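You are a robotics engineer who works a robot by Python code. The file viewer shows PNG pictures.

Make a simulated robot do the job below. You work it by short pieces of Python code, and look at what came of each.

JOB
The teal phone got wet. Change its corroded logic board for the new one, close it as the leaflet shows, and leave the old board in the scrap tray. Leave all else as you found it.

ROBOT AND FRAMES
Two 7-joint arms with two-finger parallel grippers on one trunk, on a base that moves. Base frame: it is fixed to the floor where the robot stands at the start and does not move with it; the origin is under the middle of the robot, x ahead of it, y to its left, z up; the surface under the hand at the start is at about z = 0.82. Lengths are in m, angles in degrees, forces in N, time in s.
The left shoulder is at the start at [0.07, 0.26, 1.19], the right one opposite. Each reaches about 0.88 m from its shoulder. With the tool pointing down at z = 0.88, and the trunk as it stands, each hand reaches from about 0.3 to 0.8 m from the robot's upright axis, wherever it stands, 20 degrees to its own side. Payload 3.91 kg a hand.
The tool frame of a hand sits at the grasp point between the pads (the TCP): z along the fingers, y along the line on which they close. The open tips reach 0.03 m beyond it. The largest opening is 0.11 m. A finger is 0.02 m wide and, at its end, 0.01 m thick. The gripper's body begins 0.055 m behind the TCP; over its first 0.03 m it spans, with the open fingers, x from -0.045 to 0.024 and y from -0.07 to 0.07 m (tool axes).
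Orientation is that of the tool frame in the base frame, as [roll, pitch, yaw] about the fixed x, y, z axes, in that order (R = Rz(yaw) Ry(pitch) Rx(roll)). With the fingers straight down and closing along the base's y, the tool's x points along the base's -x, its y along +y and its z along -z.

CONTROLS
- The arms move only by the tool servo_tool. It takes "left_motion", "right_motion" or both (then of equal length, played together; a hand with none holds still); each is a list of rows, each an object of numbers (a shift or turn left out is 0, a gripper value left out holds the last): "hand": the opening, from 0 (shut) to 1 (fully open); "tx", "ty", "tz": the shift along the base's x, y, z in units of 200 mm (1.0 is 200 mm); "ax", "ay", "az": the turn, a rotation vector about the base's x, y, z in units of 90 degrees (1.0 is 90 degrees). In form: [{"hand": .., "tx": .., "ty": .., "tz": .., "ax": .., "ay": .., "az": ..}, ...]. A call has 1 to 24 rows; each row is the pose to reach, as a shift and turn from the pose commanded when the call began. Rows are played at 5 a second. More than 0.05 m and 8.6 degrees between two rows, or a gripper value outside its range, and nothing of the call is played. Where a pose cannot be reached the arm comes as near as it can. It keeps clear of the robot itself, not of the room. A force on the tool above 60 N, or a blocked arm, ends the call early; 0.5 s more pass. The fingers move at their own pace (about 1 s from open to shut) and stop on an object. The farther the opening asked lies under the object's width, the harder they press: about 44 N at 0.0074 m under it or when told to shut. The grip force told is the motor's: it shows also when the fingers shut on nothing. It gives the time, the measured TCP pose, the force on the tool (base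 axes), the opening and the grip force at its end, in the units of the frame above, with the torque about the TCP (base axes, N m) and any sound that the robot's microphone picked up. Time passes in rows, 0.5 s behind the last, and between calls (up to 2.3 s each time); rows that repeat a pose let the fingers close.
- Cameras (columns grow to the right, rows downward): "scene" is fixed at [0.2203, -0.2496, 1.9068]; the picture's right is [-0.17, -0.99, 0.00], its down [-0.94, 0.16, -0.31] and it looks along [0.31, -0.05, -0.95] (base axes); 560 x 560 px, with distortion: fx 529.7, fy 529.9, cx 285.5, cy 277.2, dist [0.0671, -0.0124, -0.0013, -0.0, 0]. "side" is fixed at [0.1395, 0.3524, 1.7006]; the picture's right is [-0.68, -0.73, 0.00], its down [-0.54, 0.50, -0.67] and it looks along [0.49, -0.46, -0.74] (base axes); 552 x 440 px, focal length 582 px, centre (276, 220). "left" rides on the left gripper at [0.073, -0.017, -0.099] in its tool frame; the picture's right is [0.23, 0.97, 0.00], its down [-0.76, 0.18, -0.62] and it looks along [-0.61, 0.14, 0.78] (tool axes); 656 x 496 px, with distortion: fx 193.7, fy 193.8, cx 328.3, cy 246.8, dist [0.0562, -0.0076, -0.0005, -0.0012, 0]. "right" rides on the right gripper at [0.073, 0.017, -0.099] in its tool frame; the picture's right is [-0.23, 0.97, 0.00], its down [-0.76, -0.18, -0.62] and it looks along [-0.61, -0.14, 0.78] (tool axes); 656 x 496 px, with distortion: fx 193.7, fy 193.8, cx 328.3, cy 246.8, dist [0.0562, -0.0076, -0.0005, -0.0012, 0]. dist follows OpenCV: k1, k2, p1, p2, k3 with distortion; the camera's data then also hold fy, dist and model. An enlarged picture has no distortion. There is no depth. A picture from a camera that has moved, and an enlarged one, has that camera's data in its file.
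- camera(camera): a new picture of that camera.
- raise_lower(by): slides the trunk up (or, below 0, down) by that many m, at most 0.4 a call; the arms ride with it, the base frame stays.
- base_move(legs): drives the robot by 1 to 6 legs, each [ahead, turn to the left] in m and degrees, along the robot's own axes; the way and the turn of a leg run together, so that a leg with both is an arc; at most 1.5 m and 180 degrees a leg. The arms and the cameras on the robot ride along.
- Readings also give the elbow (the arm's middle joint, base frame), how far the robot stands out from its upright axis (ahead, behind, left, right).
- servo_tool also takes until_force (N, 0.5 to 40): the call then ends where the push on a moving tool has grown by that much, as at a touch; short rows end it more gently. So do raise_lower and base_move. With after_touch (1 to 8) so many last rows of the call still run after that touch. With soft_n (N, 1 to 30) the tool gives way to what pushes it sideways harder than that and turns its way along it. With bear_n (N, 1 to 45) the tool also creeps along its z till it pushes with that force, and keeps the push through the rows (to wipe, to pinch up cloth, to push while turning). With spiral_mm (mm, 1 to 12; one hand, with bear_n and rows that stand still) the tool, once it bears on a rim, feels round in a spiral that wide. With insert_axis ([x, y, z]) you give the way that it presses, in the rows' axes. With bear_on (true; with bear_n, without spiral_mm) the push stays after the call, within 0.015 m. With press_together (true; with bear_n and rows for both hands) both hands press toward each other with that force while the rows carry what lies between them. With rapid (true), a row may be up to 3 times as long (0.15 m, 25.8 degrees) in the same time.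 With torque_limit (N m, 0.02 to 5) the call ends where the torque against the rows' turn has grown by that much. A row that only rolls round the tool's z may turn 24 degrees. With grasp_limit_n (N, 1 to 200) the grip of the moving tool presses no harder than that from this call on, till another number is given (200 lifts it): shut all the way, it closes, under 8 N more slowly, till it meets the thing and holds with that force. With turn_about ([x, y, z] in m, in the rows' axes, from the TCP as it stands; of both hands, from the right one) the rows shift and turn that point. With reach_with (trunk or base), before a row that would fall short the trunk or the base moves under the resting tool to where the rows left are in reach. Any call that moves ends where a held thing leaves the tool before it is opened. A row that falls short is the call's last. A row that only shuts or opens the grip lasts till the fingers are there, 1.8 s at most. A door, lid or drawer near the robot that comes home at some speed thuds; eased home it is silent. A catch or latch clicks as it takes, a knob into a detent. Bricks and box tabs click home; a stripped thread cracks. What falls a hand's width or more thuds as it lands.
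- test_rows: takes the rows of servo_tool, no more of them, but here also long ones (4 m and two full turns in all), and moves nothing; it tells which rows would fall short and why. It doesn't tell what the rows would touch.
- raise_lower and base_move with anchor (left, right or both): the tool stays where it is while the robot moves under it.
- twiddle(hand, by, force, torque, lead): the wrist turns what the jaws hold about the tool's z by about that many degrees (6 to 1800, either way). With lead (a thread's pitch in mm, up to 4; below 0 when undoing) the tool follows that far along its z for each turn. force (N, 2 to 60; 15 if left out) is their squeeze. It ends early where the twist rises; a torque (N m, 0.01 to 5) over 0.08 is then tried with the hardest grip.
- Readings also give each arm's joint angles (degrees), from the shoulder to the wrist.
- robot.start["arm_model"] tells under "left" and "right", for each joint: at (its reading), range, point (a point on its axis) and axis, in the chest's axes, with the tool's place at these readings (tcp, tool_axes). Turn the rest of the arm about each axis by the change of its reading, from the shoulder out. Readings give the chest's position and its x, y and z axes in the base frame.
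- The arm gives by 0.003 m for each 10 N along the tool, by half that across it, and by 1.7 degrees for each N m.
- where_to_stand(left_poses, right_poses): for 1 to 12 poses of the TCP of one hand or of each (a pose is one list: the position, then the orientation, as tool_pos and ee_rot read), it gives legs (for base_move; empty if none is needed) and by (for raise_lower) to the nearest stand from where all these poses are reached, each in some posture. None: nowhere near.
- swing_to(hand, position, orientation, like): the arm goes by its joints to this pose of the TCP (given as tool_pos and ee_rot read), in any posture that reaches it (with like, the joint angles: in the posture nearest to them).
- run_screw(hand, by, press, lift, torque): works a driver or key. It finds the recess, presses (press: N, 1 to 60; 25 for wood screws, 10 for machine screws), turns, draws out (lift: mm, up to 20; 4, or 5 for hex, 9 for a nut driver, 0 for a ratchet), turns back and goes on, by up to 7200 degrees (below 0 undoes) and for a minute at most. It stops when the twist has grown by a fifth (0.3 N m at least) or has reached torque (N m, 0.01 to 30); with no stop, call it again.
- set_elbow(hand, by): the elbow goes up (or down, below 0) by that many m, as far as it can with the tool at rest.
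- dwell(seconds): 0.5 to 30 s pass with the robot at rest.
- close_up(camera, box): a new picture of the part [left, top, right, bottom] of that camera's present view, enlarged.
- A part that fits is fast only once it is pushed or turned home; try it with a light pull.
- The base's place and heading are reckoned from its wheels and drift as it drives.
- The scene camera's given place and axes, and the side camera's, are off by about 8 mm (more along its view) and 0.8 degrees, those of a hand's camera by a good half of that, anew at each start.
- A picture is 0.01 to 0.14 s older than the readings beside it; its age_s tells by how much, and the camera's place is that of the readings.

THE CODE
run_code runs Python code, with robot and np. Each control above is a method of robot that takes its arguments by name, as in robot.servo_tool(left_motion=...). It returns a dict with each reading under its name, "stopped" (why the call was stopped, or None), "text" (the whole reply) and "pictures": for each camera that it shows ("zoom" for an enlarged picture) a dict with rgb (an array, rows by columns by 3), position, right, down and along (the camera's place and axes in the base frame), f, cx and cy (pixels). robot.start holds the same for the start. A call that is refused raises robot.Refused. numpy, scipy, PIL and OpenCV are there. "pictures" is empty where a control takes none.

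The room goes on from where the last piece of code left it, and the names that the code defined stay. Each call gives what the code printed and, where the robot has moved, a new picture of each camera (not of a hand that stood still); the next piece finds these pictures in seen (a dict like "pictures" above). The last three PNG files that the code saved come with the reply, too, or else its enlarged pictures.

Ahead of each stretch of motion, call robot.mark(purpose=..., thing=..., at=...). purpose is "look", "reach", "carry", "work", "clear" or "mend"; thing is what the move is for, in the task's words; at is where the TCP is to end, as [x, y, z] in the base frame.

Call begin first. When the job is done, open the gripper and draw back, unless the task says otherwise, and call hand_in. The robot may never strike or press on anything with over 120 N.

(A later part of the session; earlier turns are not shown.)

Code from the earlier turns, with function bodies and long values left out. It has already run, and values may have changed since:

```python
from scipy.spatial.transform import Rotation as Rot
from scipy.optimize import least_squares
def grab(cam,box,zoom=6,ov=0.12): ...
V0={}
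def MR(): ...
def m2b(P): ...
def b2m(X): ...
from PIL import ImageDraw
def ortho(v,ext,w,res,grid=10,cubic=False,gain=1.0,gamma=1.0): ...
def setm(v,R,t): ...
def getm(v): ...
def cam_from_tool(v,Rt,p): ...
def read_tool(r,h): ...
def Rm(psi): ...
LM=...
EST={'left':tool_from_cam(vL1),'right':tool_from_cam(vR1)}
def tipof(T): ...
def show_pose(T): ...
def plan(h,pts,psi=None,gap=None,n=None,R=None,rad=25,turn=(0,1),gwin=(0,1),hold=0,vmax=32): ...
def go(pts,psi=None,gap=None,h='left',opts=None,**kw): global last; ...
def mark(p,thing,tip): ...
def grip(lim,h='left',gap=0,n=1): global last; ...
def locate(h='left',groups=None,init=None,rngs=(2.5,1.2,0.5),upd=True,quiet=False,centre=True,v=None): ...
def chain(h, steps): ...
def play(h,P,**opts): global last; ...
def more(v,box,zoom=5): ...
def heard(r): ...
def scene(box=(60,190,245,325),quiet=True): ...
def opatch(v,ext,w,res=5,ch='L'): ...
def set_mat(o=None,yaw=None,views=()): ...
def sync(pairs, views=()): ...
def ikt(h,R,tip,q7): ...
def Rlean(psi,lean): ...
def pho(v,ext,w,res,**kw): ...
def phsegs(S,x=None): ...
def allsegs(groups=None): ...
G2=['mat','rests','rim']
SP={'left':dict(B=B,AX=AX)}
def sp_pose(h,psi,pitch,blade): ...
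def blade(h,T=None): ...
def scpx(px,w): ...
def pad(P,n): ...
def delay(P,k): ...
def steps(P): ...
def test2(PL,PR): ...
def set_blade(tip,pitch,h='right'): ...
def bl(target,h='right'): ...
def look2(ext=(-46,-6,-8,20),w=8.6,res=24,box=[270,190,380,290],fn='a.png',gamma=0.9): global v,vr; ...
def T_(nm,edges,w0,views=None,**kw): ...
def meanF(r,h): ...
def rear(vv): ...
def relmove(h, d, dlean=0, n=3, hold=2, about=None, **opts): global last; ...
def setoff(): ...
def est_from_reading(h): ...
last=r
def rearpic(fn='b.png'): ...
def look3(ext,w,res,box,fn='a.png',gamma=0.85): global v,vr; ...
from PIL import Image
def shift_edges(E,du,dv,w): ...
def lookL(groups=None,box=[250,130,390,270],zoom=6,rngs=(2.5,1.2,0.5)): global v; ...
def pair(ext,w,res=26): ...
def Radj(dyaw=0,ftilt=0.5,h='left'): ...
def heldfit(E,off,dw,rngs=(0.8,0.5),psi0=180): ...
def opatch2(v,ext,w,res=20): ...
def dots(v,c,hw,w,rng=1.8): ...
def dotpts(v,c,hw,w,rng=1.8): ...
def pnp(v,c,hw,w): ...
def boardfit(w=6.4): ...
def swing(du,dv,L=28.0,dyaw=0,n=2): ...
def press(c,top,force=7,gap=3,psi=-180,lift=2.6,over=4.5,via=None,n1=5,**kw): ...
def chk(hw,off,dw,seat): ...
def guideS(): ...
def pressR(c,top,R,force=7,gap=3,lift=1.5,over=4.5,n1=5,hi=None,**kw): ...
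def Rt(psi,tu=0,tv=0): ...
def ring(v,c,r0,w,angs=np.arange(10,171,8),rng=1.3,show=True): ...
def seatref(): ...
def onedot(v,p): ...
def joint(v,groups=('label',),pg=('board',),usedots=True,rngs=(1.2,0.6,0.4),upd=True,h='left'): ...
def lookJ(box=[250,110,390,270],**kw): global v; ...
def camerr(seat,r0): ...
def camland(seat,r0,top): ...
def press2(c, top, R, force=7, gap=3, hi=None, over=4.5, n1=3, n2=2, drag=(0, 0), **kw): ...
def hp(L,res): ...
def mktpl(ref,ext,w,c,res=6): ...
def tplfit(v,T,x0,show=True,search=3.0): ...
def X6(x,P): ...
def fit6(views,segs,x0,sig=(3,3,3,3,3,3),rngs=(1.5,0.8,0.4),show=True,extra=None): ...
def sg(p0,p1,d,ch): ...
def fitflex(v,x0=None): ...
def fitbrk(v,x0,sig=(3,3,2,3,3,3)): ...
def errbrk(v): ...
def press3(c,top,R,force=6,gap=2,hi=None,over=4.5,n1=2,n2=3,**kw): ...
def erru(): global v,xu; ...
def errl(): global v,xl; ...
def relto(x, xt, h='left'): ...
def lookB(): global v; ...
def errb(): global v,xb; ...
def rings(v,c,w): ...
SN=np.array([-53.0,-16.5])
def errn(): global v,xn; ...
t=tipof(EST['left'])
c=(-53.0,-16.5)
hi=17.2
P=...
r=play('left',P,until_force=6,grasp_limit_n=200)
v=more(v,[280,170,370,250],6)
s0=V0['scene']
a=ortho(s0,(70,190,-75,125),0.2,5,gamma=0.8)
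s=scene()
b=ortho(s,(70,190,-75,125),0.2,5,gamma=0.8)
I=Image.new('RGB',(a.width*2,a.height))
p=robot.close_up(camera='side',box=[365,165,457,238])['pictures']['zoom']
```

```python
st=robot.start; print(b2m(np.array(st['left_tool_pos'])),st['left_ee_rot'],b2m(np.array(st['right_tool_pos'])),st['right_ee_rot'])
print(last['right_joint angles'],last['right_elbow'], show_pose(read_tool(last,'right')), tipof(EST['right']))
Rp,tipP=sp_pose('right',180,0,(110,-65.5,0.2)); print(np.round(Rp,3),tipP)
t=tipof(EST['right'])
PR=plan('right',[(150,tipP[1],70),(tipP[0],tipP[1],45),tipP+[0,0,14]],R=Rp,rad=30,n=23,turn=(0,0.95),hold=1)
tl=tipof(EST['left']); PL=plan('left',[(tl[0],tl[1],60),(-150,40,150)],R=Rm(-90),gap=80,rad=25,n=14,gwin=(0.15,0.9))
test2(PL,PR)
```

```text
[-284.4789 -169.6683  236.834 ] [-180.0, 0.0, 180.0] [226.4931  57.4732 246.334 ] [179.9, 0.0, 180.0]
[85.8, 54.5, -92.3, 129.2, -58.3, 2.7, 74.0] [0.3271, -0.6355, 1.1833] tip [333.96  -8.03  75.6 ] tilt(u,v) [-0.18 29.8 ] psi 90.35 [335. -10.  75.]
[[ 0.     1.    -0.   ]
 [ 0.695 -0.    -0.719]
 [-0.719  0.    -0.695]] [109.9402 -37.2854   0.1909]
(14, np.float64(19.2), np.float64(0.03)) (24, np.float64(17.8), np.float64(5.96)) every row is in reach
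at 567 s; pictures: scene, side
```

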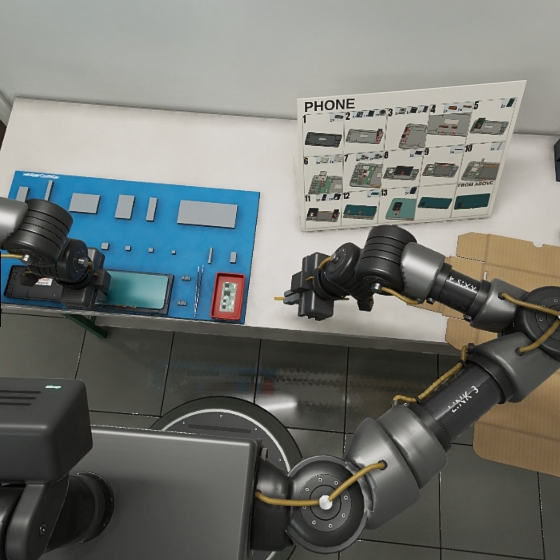

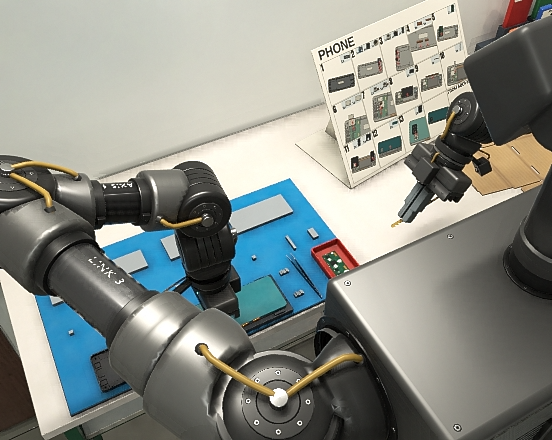

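```python
mark('clear','teal phone',[-150,40,150])
r=play('left',PL)
s=scene(); ortho(s,(-85,85,-45,45),11.87,7,gamma=0.7).save('a.png')
# leaflet corners from the two fixed cameras
def ray(cam,px):
    p=seen[cam]; K_=np.array([[p['f'],0,p['cx']],[0,p.get('fy',p['f']),p['cy']],[0,0,1]]); import cv2
    n=cv2.undistortPoints(np.array([[px]],float),K_,np.array(p.get('dist',[0,0,0,0,0]),float))[0,0]
    d=np.array(p['right'])*n[0]+np.array(p['down'])*n[1]+np.array(p['along']); return np.array(p['position']),d/np.linalg.norm(d)
def tri(a,b):
    (o1,d1),(o2,d2)=ray('scene',a),ray('side',b); t_=np.linalg.lstsq(np.c_[d1,-d2],o2-o1,rcond=None)[0]; return np.round(b2m((o1+d1*t_[0]+o2+d2*t_[1])/2))
print('leaflet TL',tri((297,98),(311,50)),'BL',tri((304,231),(355,188)))
R0,p0=EST['right']
for r_ in PR[0][::3]:
    R_=Rot.from_rotvec(MR().T@np.array([r_['ax'],r_['ay'],r_['az']])*np.pi/2).as_matrix()@R0; p_=p0+MR().T@np.array([r_['tx'],r_['ty'],r_['tz']])*200
    print('tcp',np.round(p_),'cam',np.round(p_+R_@[73,17,-99]),'wrist',np.round(p_-260*R_[:,2]),'tail',np.round(p_+R_@(SP['right']['B']-150*SP['right']['AX'])))
```

```text
t 570.1 F(u,v,w) [ 0.4 -0.2 -0.2] T [-0.05 -0.02  0.01] gap 79.5 grip 0.0 rd [-151.    40.   149.9] stop: None []
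leaflet TL [309. 302. 258.] BL [345. 155.   2.]
tcp [350. -10. 101.] cam [462. -27. 150.] wrist [480. -10. 326.] tail [452. -10. 109.]
tcp [335. -10. 100.] cam [449. -16. 148.] wrist [467.   5. 324.] tail [437.  -0. 106.]
tcp [293. -12.  98.] cam [407.  15. 142.] wrist [424.  48. 315.] tail [389.  25. 100.]
tcp [244. -13.  96.] cam [345.  48. 133.] wrist [358.  93. 304.] tail [324.  50.  92.]
tcp [192. -16.  94.] cam [272.  75. 123.] wrist [277. 130. 292.] tail [249.  69.  83.]
tcp [141. -17.  83.] cam [190.  95. 105.] wrist [184. 156. 271.] tail [169.  80.  66.]
tcp [111. -16.  50.] cam [130. 106.  67.] wrist [113. 171. 231.] tail [112.  84.  30.]
tcp [110. -16.  35.] cam [127. 106.  52.] wrist [110. 171. 216.] tail [110.  84.  15.]
at 570 s; pictures: scene, left, side, a.png
```

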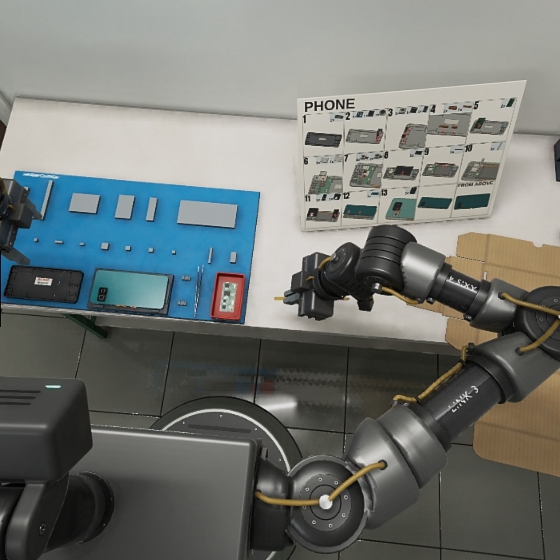

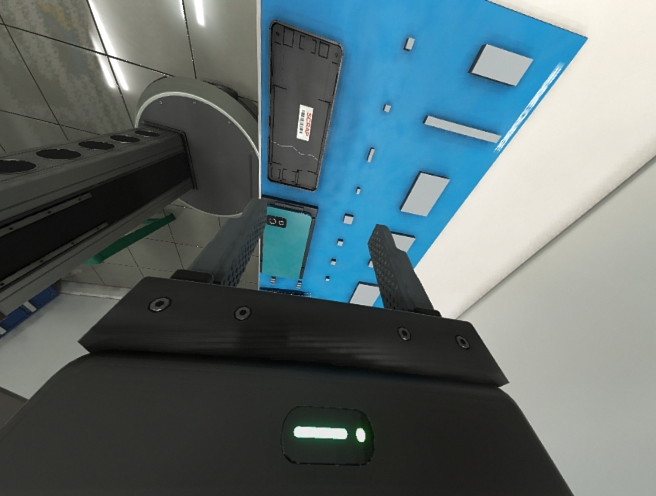

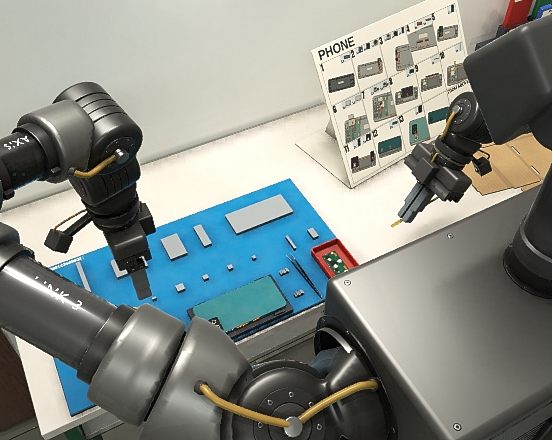

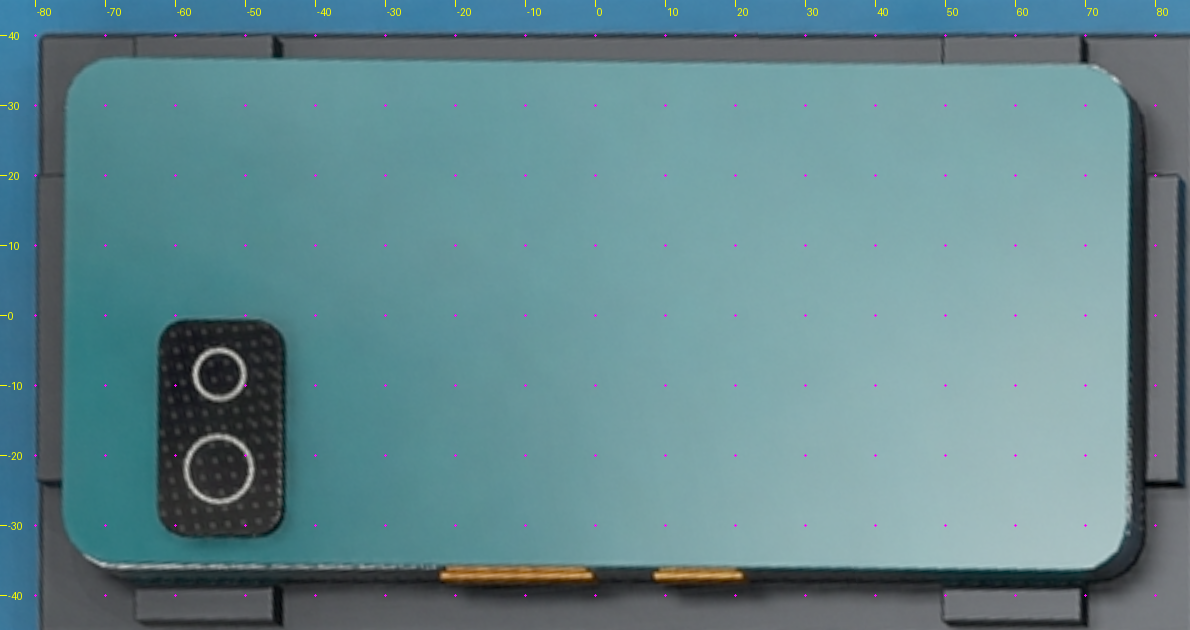

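```python
mark('carry','pry tool',tipP)
r=play('right',PR)
vr=locate('right',G2); print('blade',np.round(blade('right'),2))
p=robot.close_up(camera='right',box=[270,90,434,300])['pictures']['zoom']; Image.fromarray(np.asarray(p['rgb']).astype(np.uint8)).save('b.png')
s=scene(); ortho(s,(70,190,-85,125),14,4,gamma=0.8).save('a.png')
```

```text
t 575.0 F(u,v,w) [0.7 0.3 0.6] T [-0.    0.01 -0.02] gap 2.7 grip 44.0 rd [108.  -34.   14.8] stop: None []
right seen: tip [108.23 -37.1   12.44] tilt(u,v) [-45.04  -0.42] psi -179.59 | off est [-1.71  0.19 -1.76] | n 16 med 0.035 bad 4 sd 0.24 | rd [108.  -34.   14.8]
blade [108.53 -65.3   11.97]
at 575 s; pictures: scene, right, side, b.png, a.png
```

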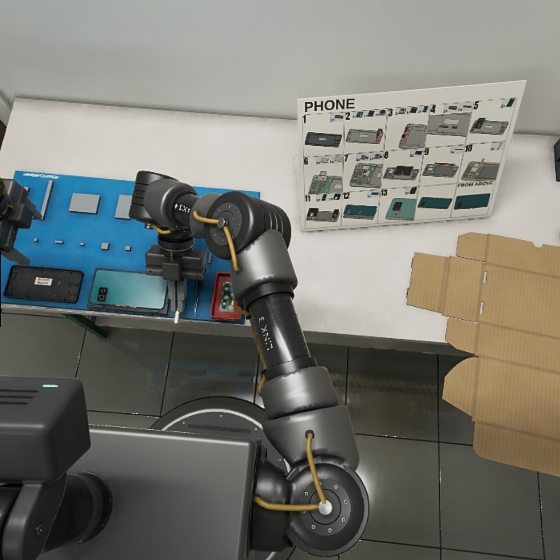

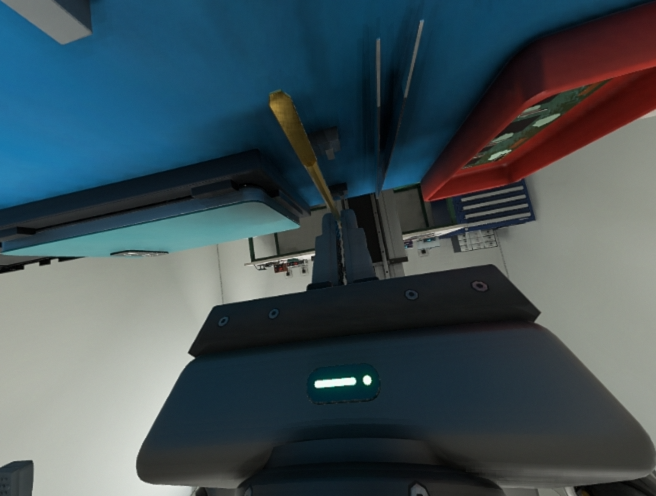

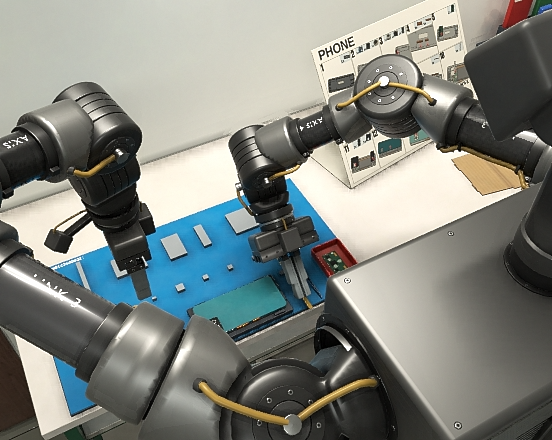

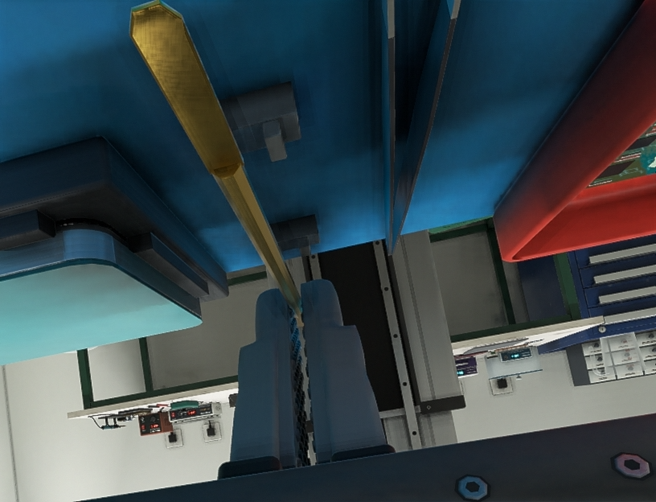

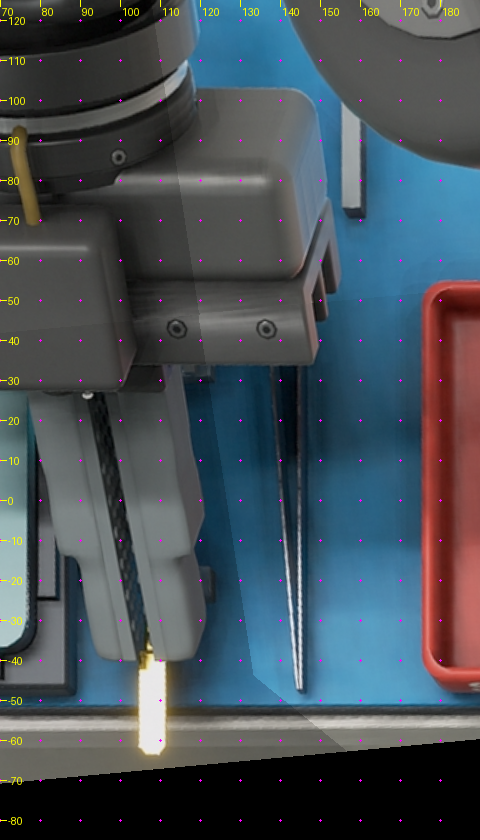

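```python
def box3(u0,u1,v0,v1,w0,w1):
    C=np.array([[a,b,c] for a in (u0,u1) for b in (v0,v1) for c in (w0,w1)],float); return [(C[i],C[j]) for i in range(8) for j in range(i) if (C[i]!=C[j]).sum()==1]
def restlines():
    L_=[]
    for vc in (-16,40):
        L_+=box3(104,107,vc-4,vc+4,-1.8,0.75)+box3(113,116,vc-4,vc+4,-1.8,0.75)+box3(101,119,vc-4,vc+4,-8,-1.8)
    return L_
def overlay(vv,tile,lines,gam=0.55,cols=None,scale=2):
    im=Image.fromarray((255*(tile['rgb']/255.)**gam).astype(np.uint8)); im=im.resize((im.width*scale,im.height*scale),Image.BICUBIC); d=ImageDraw.Draw(im)
    for k,(a,b) in enumerate(lines):
        n=vv.norm(m2b(np.array([a,b]))); q=(n*tile['f']+[tile['cx'],tile['cy']]+0.5)*scale; d.line(list(q.ravel()),fill=(cols[k] if cols else (255,0,255)))
    return im
def toollines(T=None,h='right'):
    T=T or EST[h]; B=SP[h]['B']; A=SP[h]['AX']; y=np.array([0,1.,0]); f=lambda s_,k:T[1]+T[0]@(B-s_*A+k*y)
    return [(f(0,0),f(150,0)),(f(124,-2.5),f(124,2.5)),(f(124,2.5),f(148,2.5)),(f(124,-2.5),f(148,-2.5)),(f(150,-1.2),f(150,1.2)),(f(2,-3.25),f(26,-3.25)),(f(2,3.25),f(26,3.25))]
w1=grab('right',[258,84,368,214],4); print(len(w1.tiles)); setm(w1,*getm(vr))
L_=restlines(); Lt=toollines()
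overlay(w1,w1.tiles[0],L_+Lt,cols=[(255,0,255)]*len(L_)+[(255,0,0)]*len(Lt)).save('a.png')
vl=locate('left',['label','mat','fstand']); w2=grab('left',[235,235,345,305],6); setm(w2,*getm(vl)); print(len(w2.tiles))
overlay(w2,w2.tiles[0],L_+Lt,gam=0.8,cols=[(255,0,255)]*len(L_)+[(255,0,0)]*len(Lt)).save('b.png')
```

```text
2
left seen: tip [-151.09   40.11  149.73] tilt(u,v) [-0.31 -0.32] psi -89.93 | off est [-1.09  0.11 -0.27] | n 63 med 0.034 bad 1 sd 0.09 | rd [-151.1   39.9  149.6]
2
at 575 s; pictures: a.png, b.png
```

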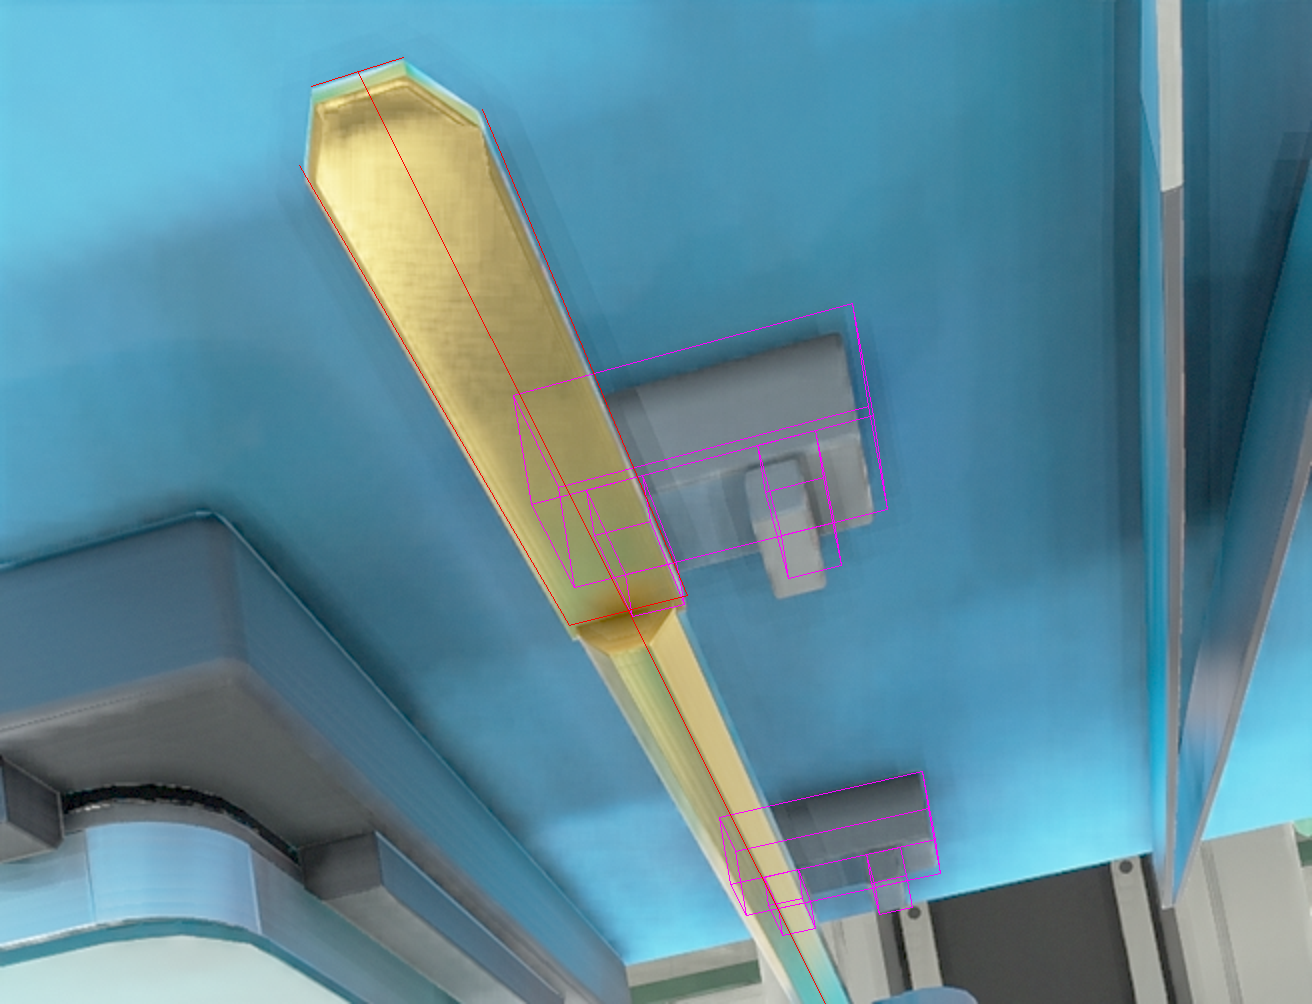

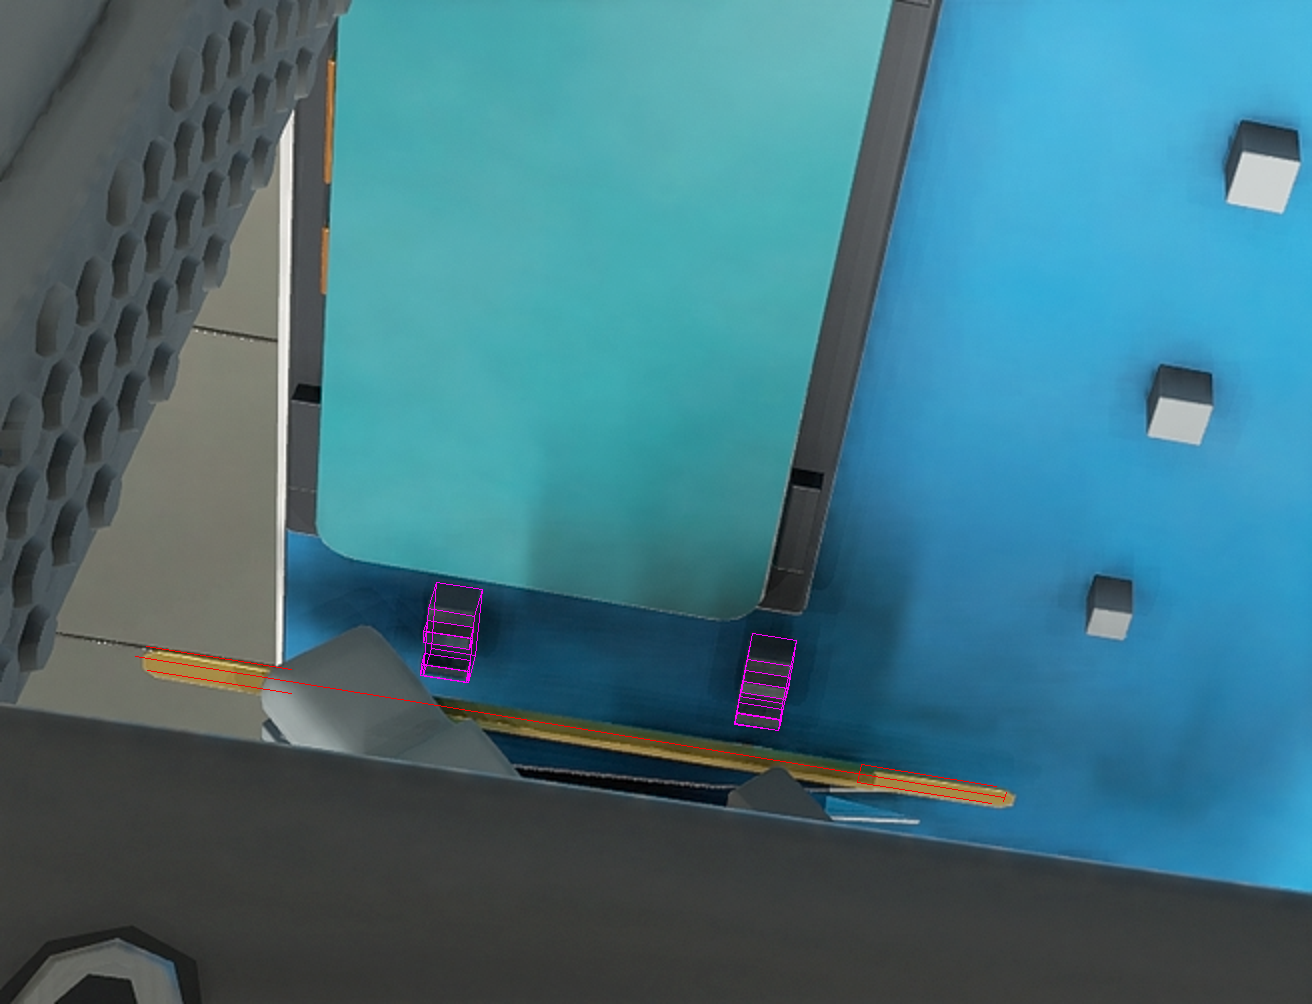

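```python
def px2n(tile,q,scale=2): return (np.array(q,float)/scale-0.5-[tile['cx'],tile['cy']])/tile['f']
def fitR(T0,ptsR,tileR,wR,ptsL,tileL,wL,extra=()):
    B=SP['right']['B']; A=SP['right']['AX']
    def TT(x): 
        R_=Rot.from_rotvec(np.radians(x[3:])).as_matrix()@T0[0]; return (R_,tipof(T0)+x[:3]-30*R_[:,2])
    def f(x):
        T=TT(x); cam_from_tool(wR,*T); o=[]
        for P_,q in ptsR: o+=list((wR.norm(m2b(np.array([P_],float)))[0]-px2n(tileR,q))*tileR['f']/1.5)
        for s_,q in ptsL: o+=list((wL.norm(m2b(np.array([T[1]+T[0]@(B-s_*A)])))[0]-px2n(tileL,q))*tileL['f']/1.0)
        for vv,s_,P_ in extra: o+=list((vv.norm(m2b(np.array([T[1]+T[0]@(B-s_*A)])))[0]-vv.norm(m2b(np.array([P_],float)))[0])*1100/0.6)
        return np.r_[o,x[:3]/3,x[3:]/0.7]
    s_=least_squares(f,np.zeros(6)); T=TT(s_.x); print(np.round(s_.fun,1)); print(show_pose(T),'sd',np.round(np.sqrt(np.diag(np.linalg.inv(s_.jac.T@s_.jac))),2))
    for k in (0,48,104,150): print('s',k,np.round(T[1]+T[0]@(B-k*A),2))
    cam_from_tool(wR,*T); return T
T0=read_tool(last,'right'); print(show_pose(T0))
T=fitR(T0,[((113,36,.75),(777,599)),((116,36,.75),(826,586)),((113,44,-1.8),(746,471)),((116,44,-1.8),(800,457)),((113,-20,.75),(879,912)),((116,-20,.75),(910,906))],w1.tiles[0],w1,[(0,(142,660)),(150,(1015,800))],w2.tiles[0],w2,[(s,0,(108,-63.3,14))])
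Lt=toollines(T); overlay(w1,w1.tiles[0],L_+Lt,cols=[(255,0,255)]*len(L_)+[(255,0,0)]*len(Lt)).save('a.png')
```

```text
tip [108.   -33.97  14.82] tilt(u,v) [-45.8    0.14] psi 179.95
[ 0.1 -0.2  1.1 -0.3 -0.9  0.5 -0.   0.1  0.   0.3  0.5 -0.1  0.7  0.9 -0.8  0.3  0.2  0.7  0.  -0.4 -0.5 -0.  -0.4 -0.3]
tip [108.08 -35.31  13.31] tilt(u,v) [-45.81   0.17] psi 179.47 sd [0.2  0.21 0.2  0.16 0.58 0.15]
s 0 [107.98 -63.52  13.23]
s 48 [108.26 -15.52  13.39]
s 104 [108.6   40.47  13.57]
s 150 [108.87  86.47  13.72]
at 575 s; pictures: a.png
```

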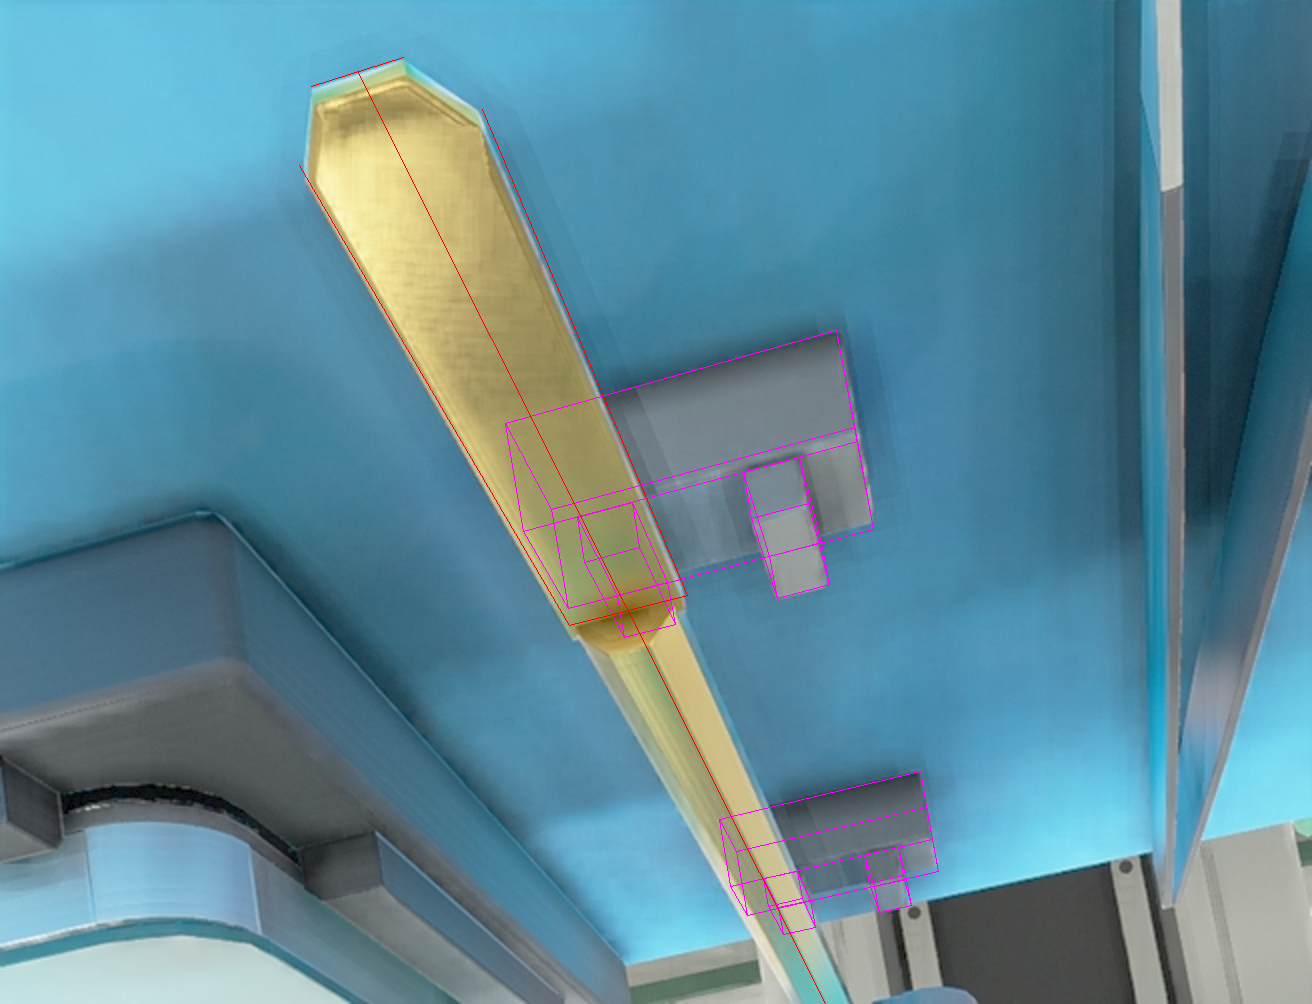

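```python
EST['right']=T
Rp,tipP=sp_pose('right',180,0,(110,-66.0,3.2))
r=go([tipP+[0,0,3],tipP],h='right',R=Rp,rad=2,n=6,hold=1)
w1=grab('right',[258,84,368,214],4); cam_from_tool(w1,*EST['right']); Lt=toollines()
overlay(w1,w1.tiles[0],L_+Lt,cols=[(255,0,255)]*len(L_)+[(255,0,0)]*len(Lt)).save('a.png')
w2=grab('left',[235,235,345,305],6); setm(w2,*getm(vl))
overlay(w2,w2.tiles[0],Lt,gam=0.8,cols=[(255,0,0)]*len(Lt)).save('b.png')
```

```text
t 576.6 F(u,v,w) [-1.1  0.1  0.6] T [0.01 0.04 0.02] gap 2.7 grip 43.9 rd [111.1 -36.7   4.2] stop: None []
at 577 s; pictures: scene, right, side, a.png, b.png
```

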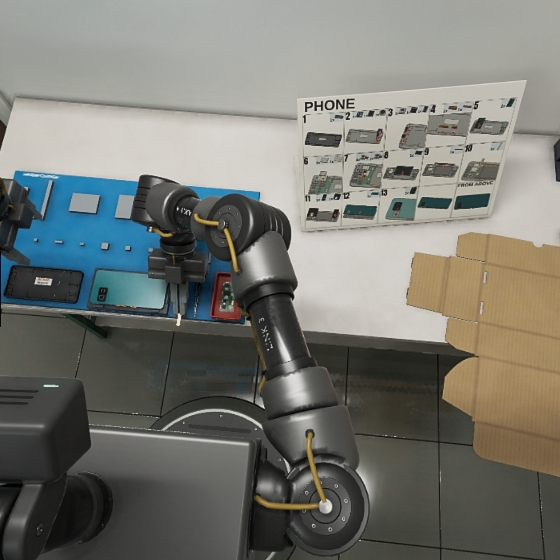

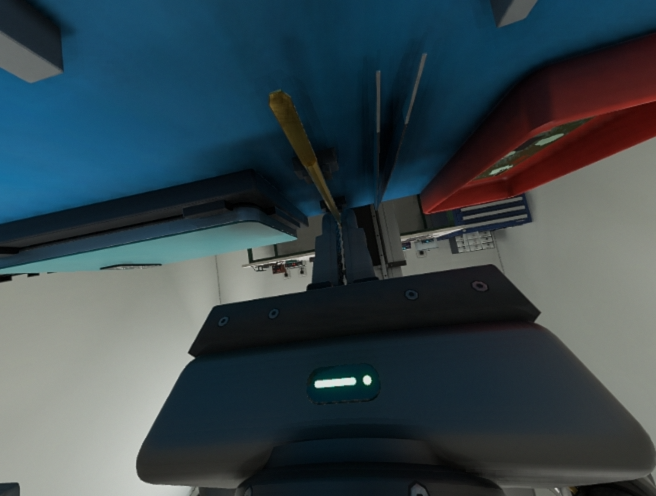

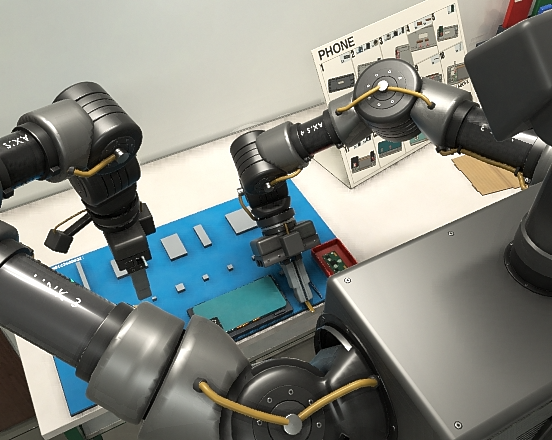

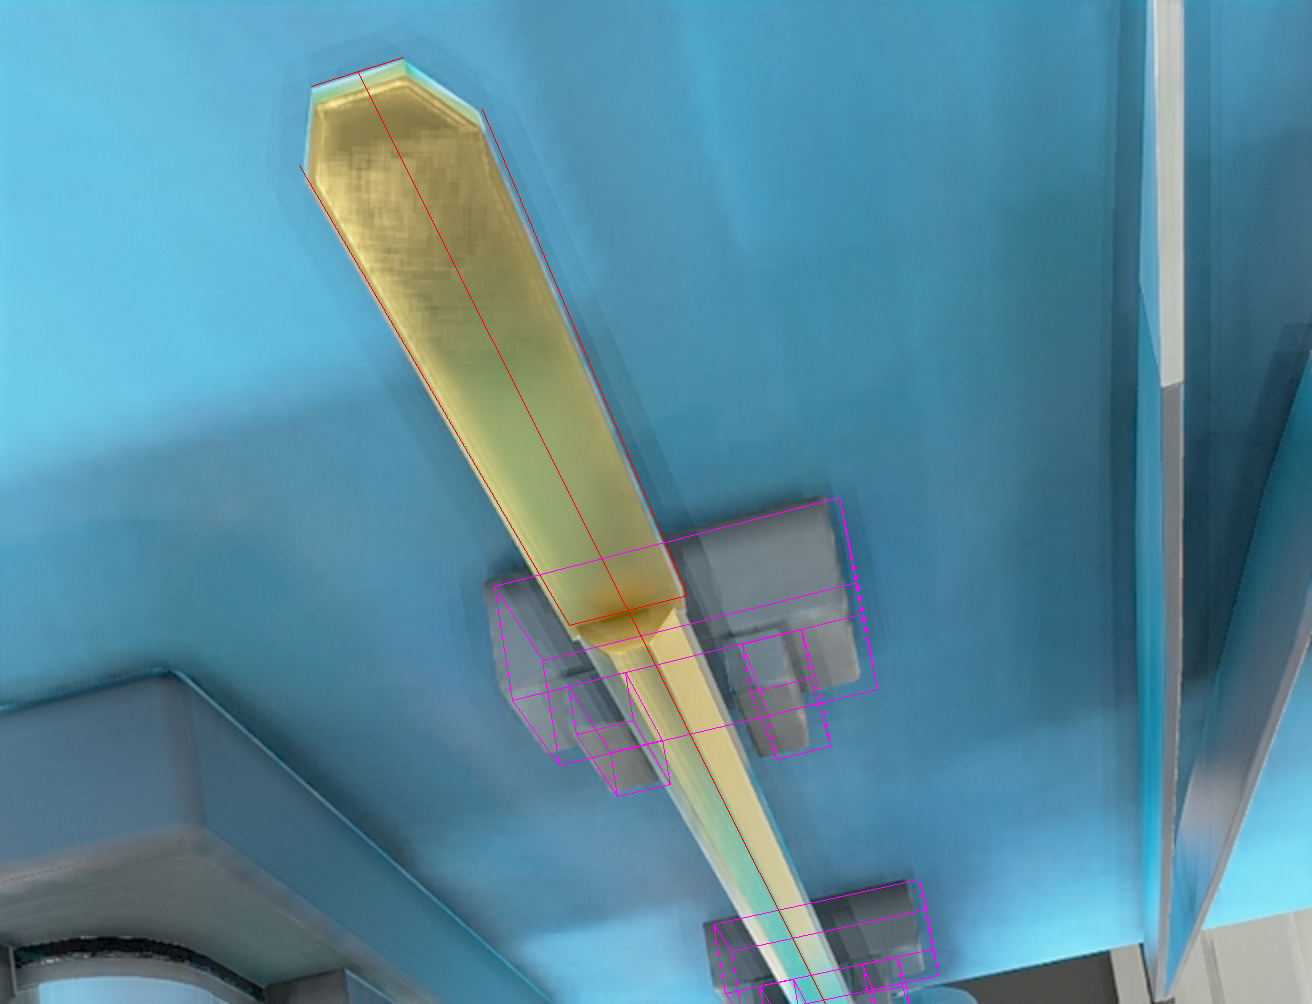

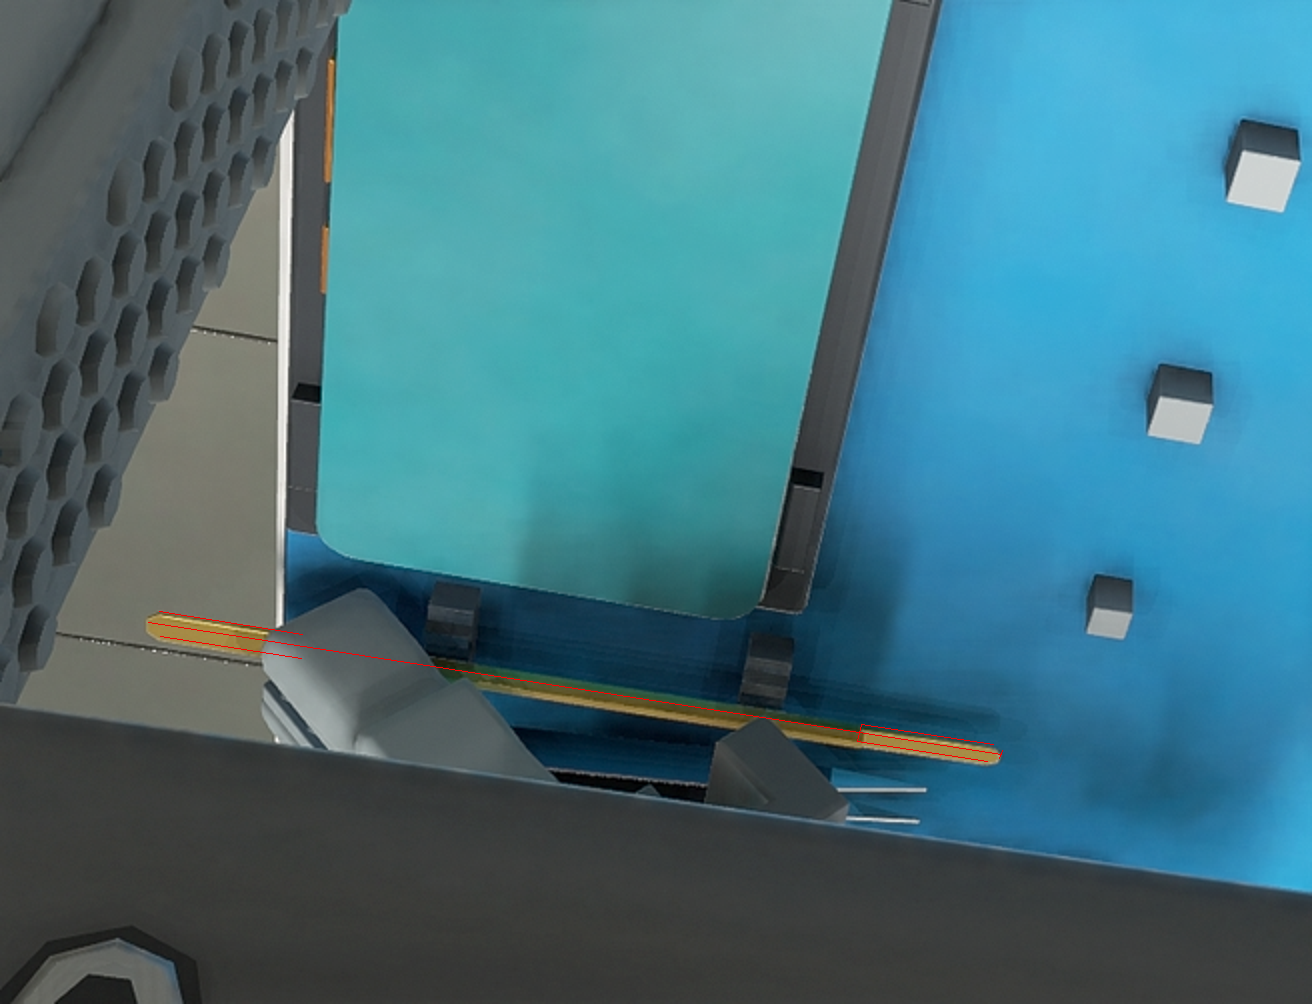

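```python
T=fitR(EST['right'],[((113,36,.75),(760,757)),((116,36,.75),(809,746)),((113,44,-1.8),(727,638)),((116,44,-1.8),(786,624)),((104,44,-1.8),(563,672)),((119,-12,-8),(913,881)),((101,-12,-8),(704,924))],w1.tiles[0],w1,[(0,(146,623)),(150,(1000,758))],w2.tiles[0],w2)
EST['right']=T
Rp,tipP=sp_pose('right',180,0,(110,-66.0,0.9))
r=go([(tipP[0],tipP[1],tipof(T)[2]-0.3),tipP],h='right',R=Rp,rad=0.4,n=4,turn=(0,0.5),hold=1)
w1=grab('right',[262,110,372,230],4); cam_from_tool(w1,*EST['right']); Lt=toollines()
overlay(w1,w1.tiles[0],L_+Lt,cols=[(255,0,255)]*len(L_)+[(255,0,0)]*len(Lt)).save('a.png')
w2=grab('left',[235,235,345,305],6); setm(w2,*getm(vl))
overlay(w2,w2.tiles[0],Lt,gam=0.8,cols=[(255,0,0)]*len(Lt)).save('b.png')
```

```text
[ 0.8 -0.7  2.5 -0.9  0.3 -0.1  0.4  0.1 -3.1  1.8 -0.5  0.3  0.2 -0.1  0.7  0.7 -0.6  0.9  0.3 -0.1 -0.1  0.6  1.4  0.3]
tip [110.94 -38.07   3.01] tilt(u,v) [-45.58   0.37] psi -178.80 sd [0.23 0.22 0.22 0.16 0.48 0.17]
s 0 [111.1  -66.28   2.81]
s 48 [110.93 -18.28   3.16]
s 104 [110.74  37.72   3.57]
s 150 [110.58  83.72   3.91]
t 577.6 F(u,v,w) [ 1.6 -2.3  2. ] T [ 0.07  0.01 -0.05] gap 2.7 grip 44.2 rd [109.2 -37.4   2.7] stop: None []
at 578 s; pictures: scene, side, a.png, b.png
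```

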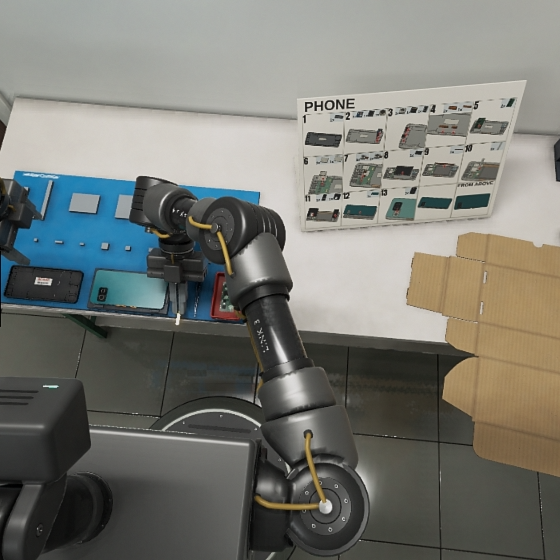

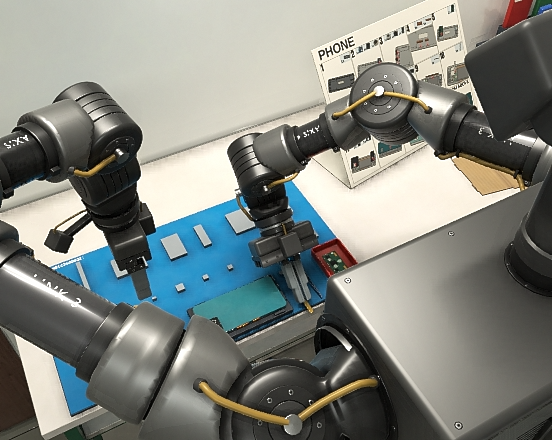

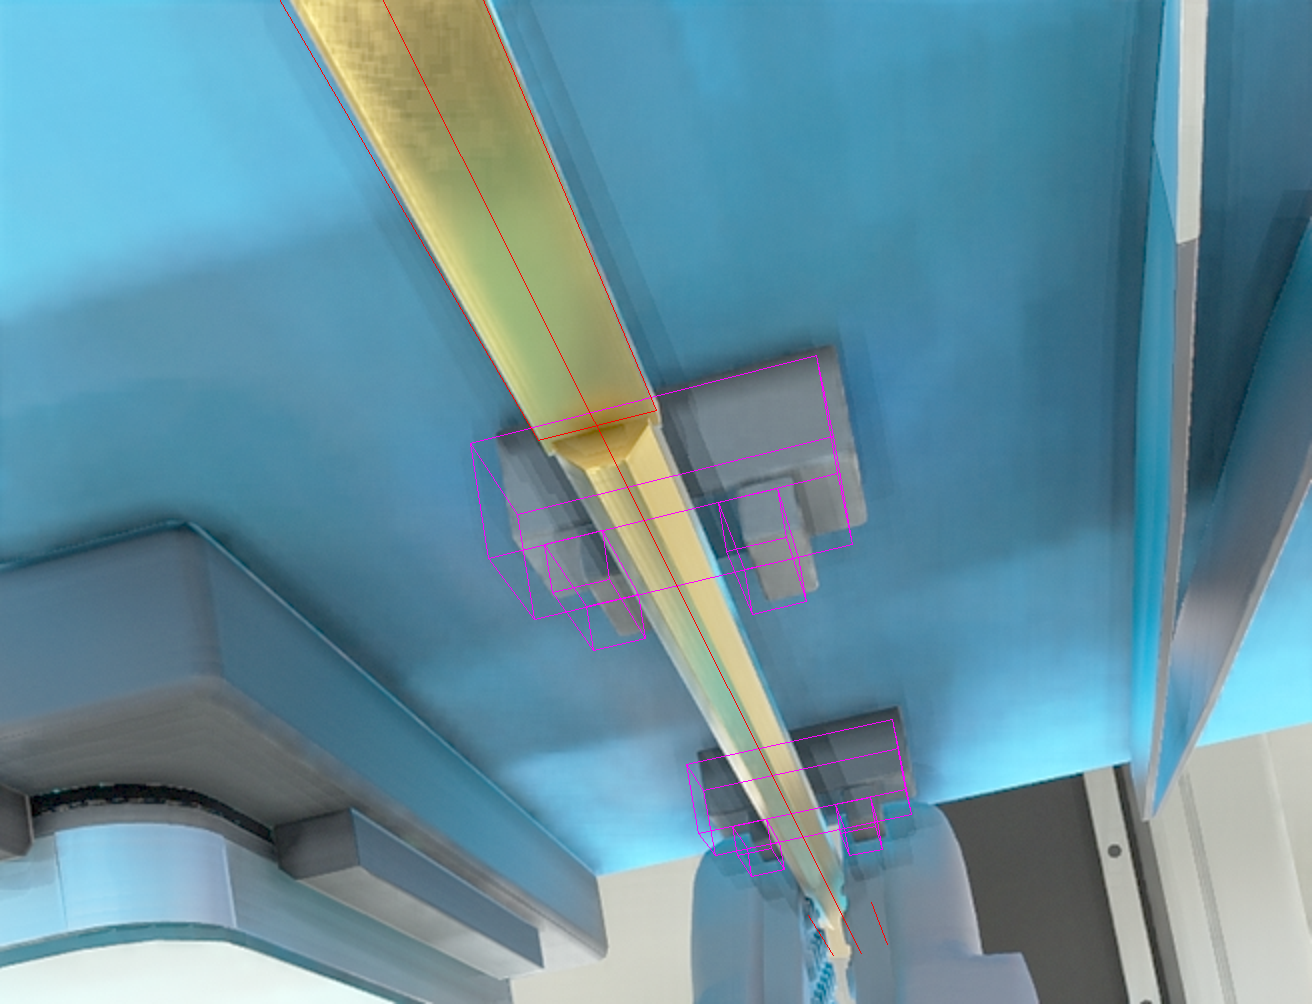

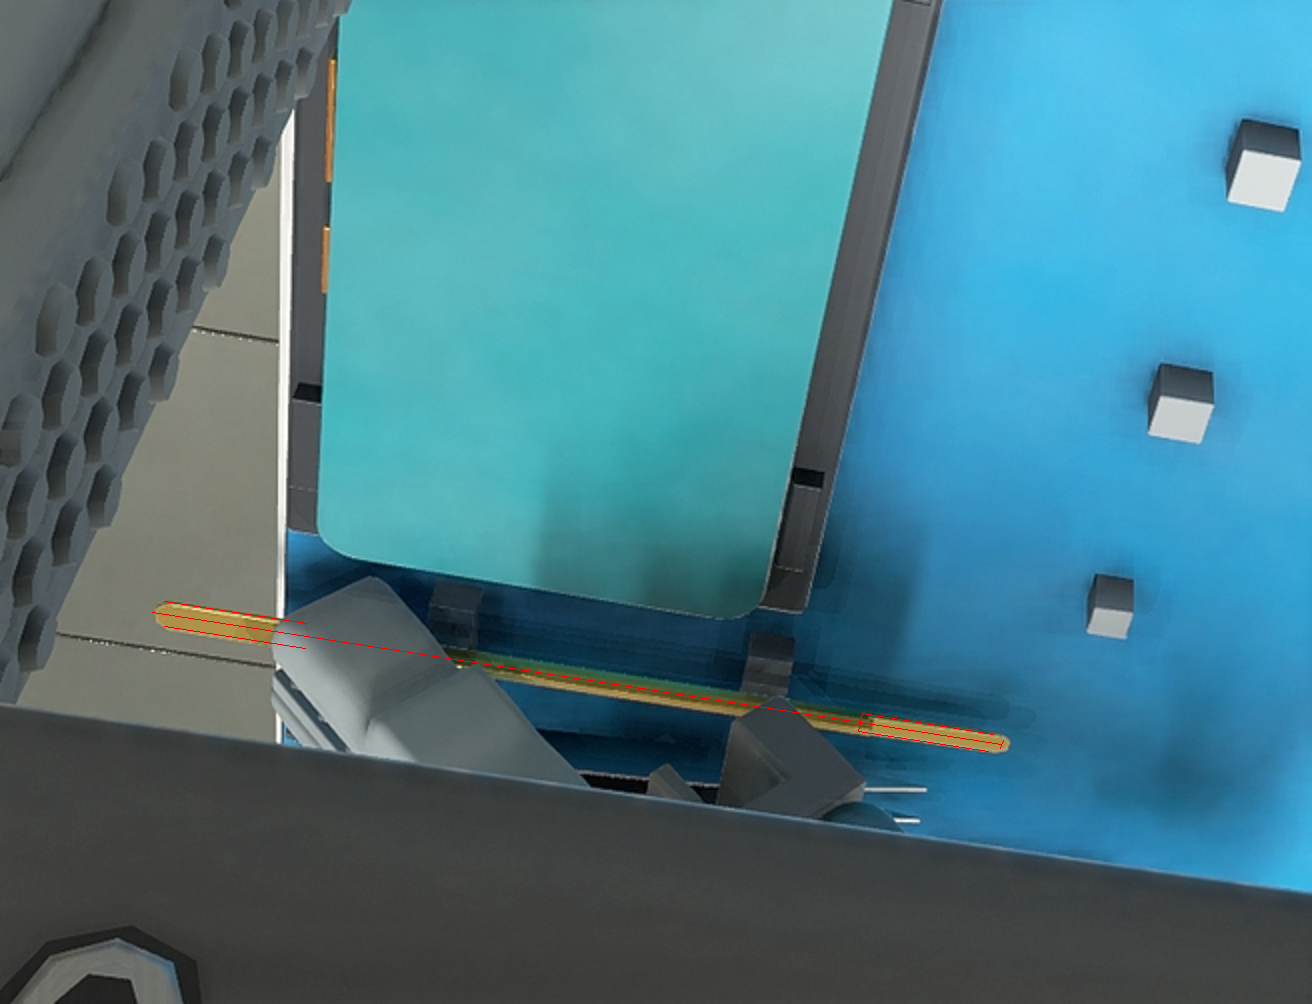

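```python
T=fitR(EST['right'],[((113,36,.75),(768,602)),((116,36,.75),(818,589)),((113,44,-1.8),(738,488)),((116,44,-1.8),(796,475)),((119,44,-8),(833,346)),((101,44,-8),(496,431)),((119,-12,-8),(900,707)),((101,-12,-8),(697,751))],w1.tiles[0],w1,[(0,(155,613)),(150,(1010,745))],w2.tiles[0],w2)
Lt=toollines(T); overlay(w1,w1.tiles[0],L_+Lt,cols=[(255,0,255)]*len(L_)+[(255,0,0)]*len(Lt)).save('a.png')
```

```text
[ 0.2 -0.4  1.4 -0.2 -0.2  0.6 -0.1  0.3  0.3 -0.4 -1.5 -0.   0.8  0.5  0.1  0.5  0.7  1.3 -0.8  0.6 -0.3  0.4  0.4 -0.2  0.2  0. ]
tip [109.04 -36.69   2.13] tilt(u,v) [-46.17   0.07] psi -179.83 sd [0.22 0.22 0.22 0.16 0.39 0.17]
s 0 [109.1  -64.91   2.22]
s 48 [109.09 -16.91   2.08]
s 104 [109.08  39.09   1.91]
s 150 [109.06  85.09   1.77]
at 578 s; pictures: a.png
```

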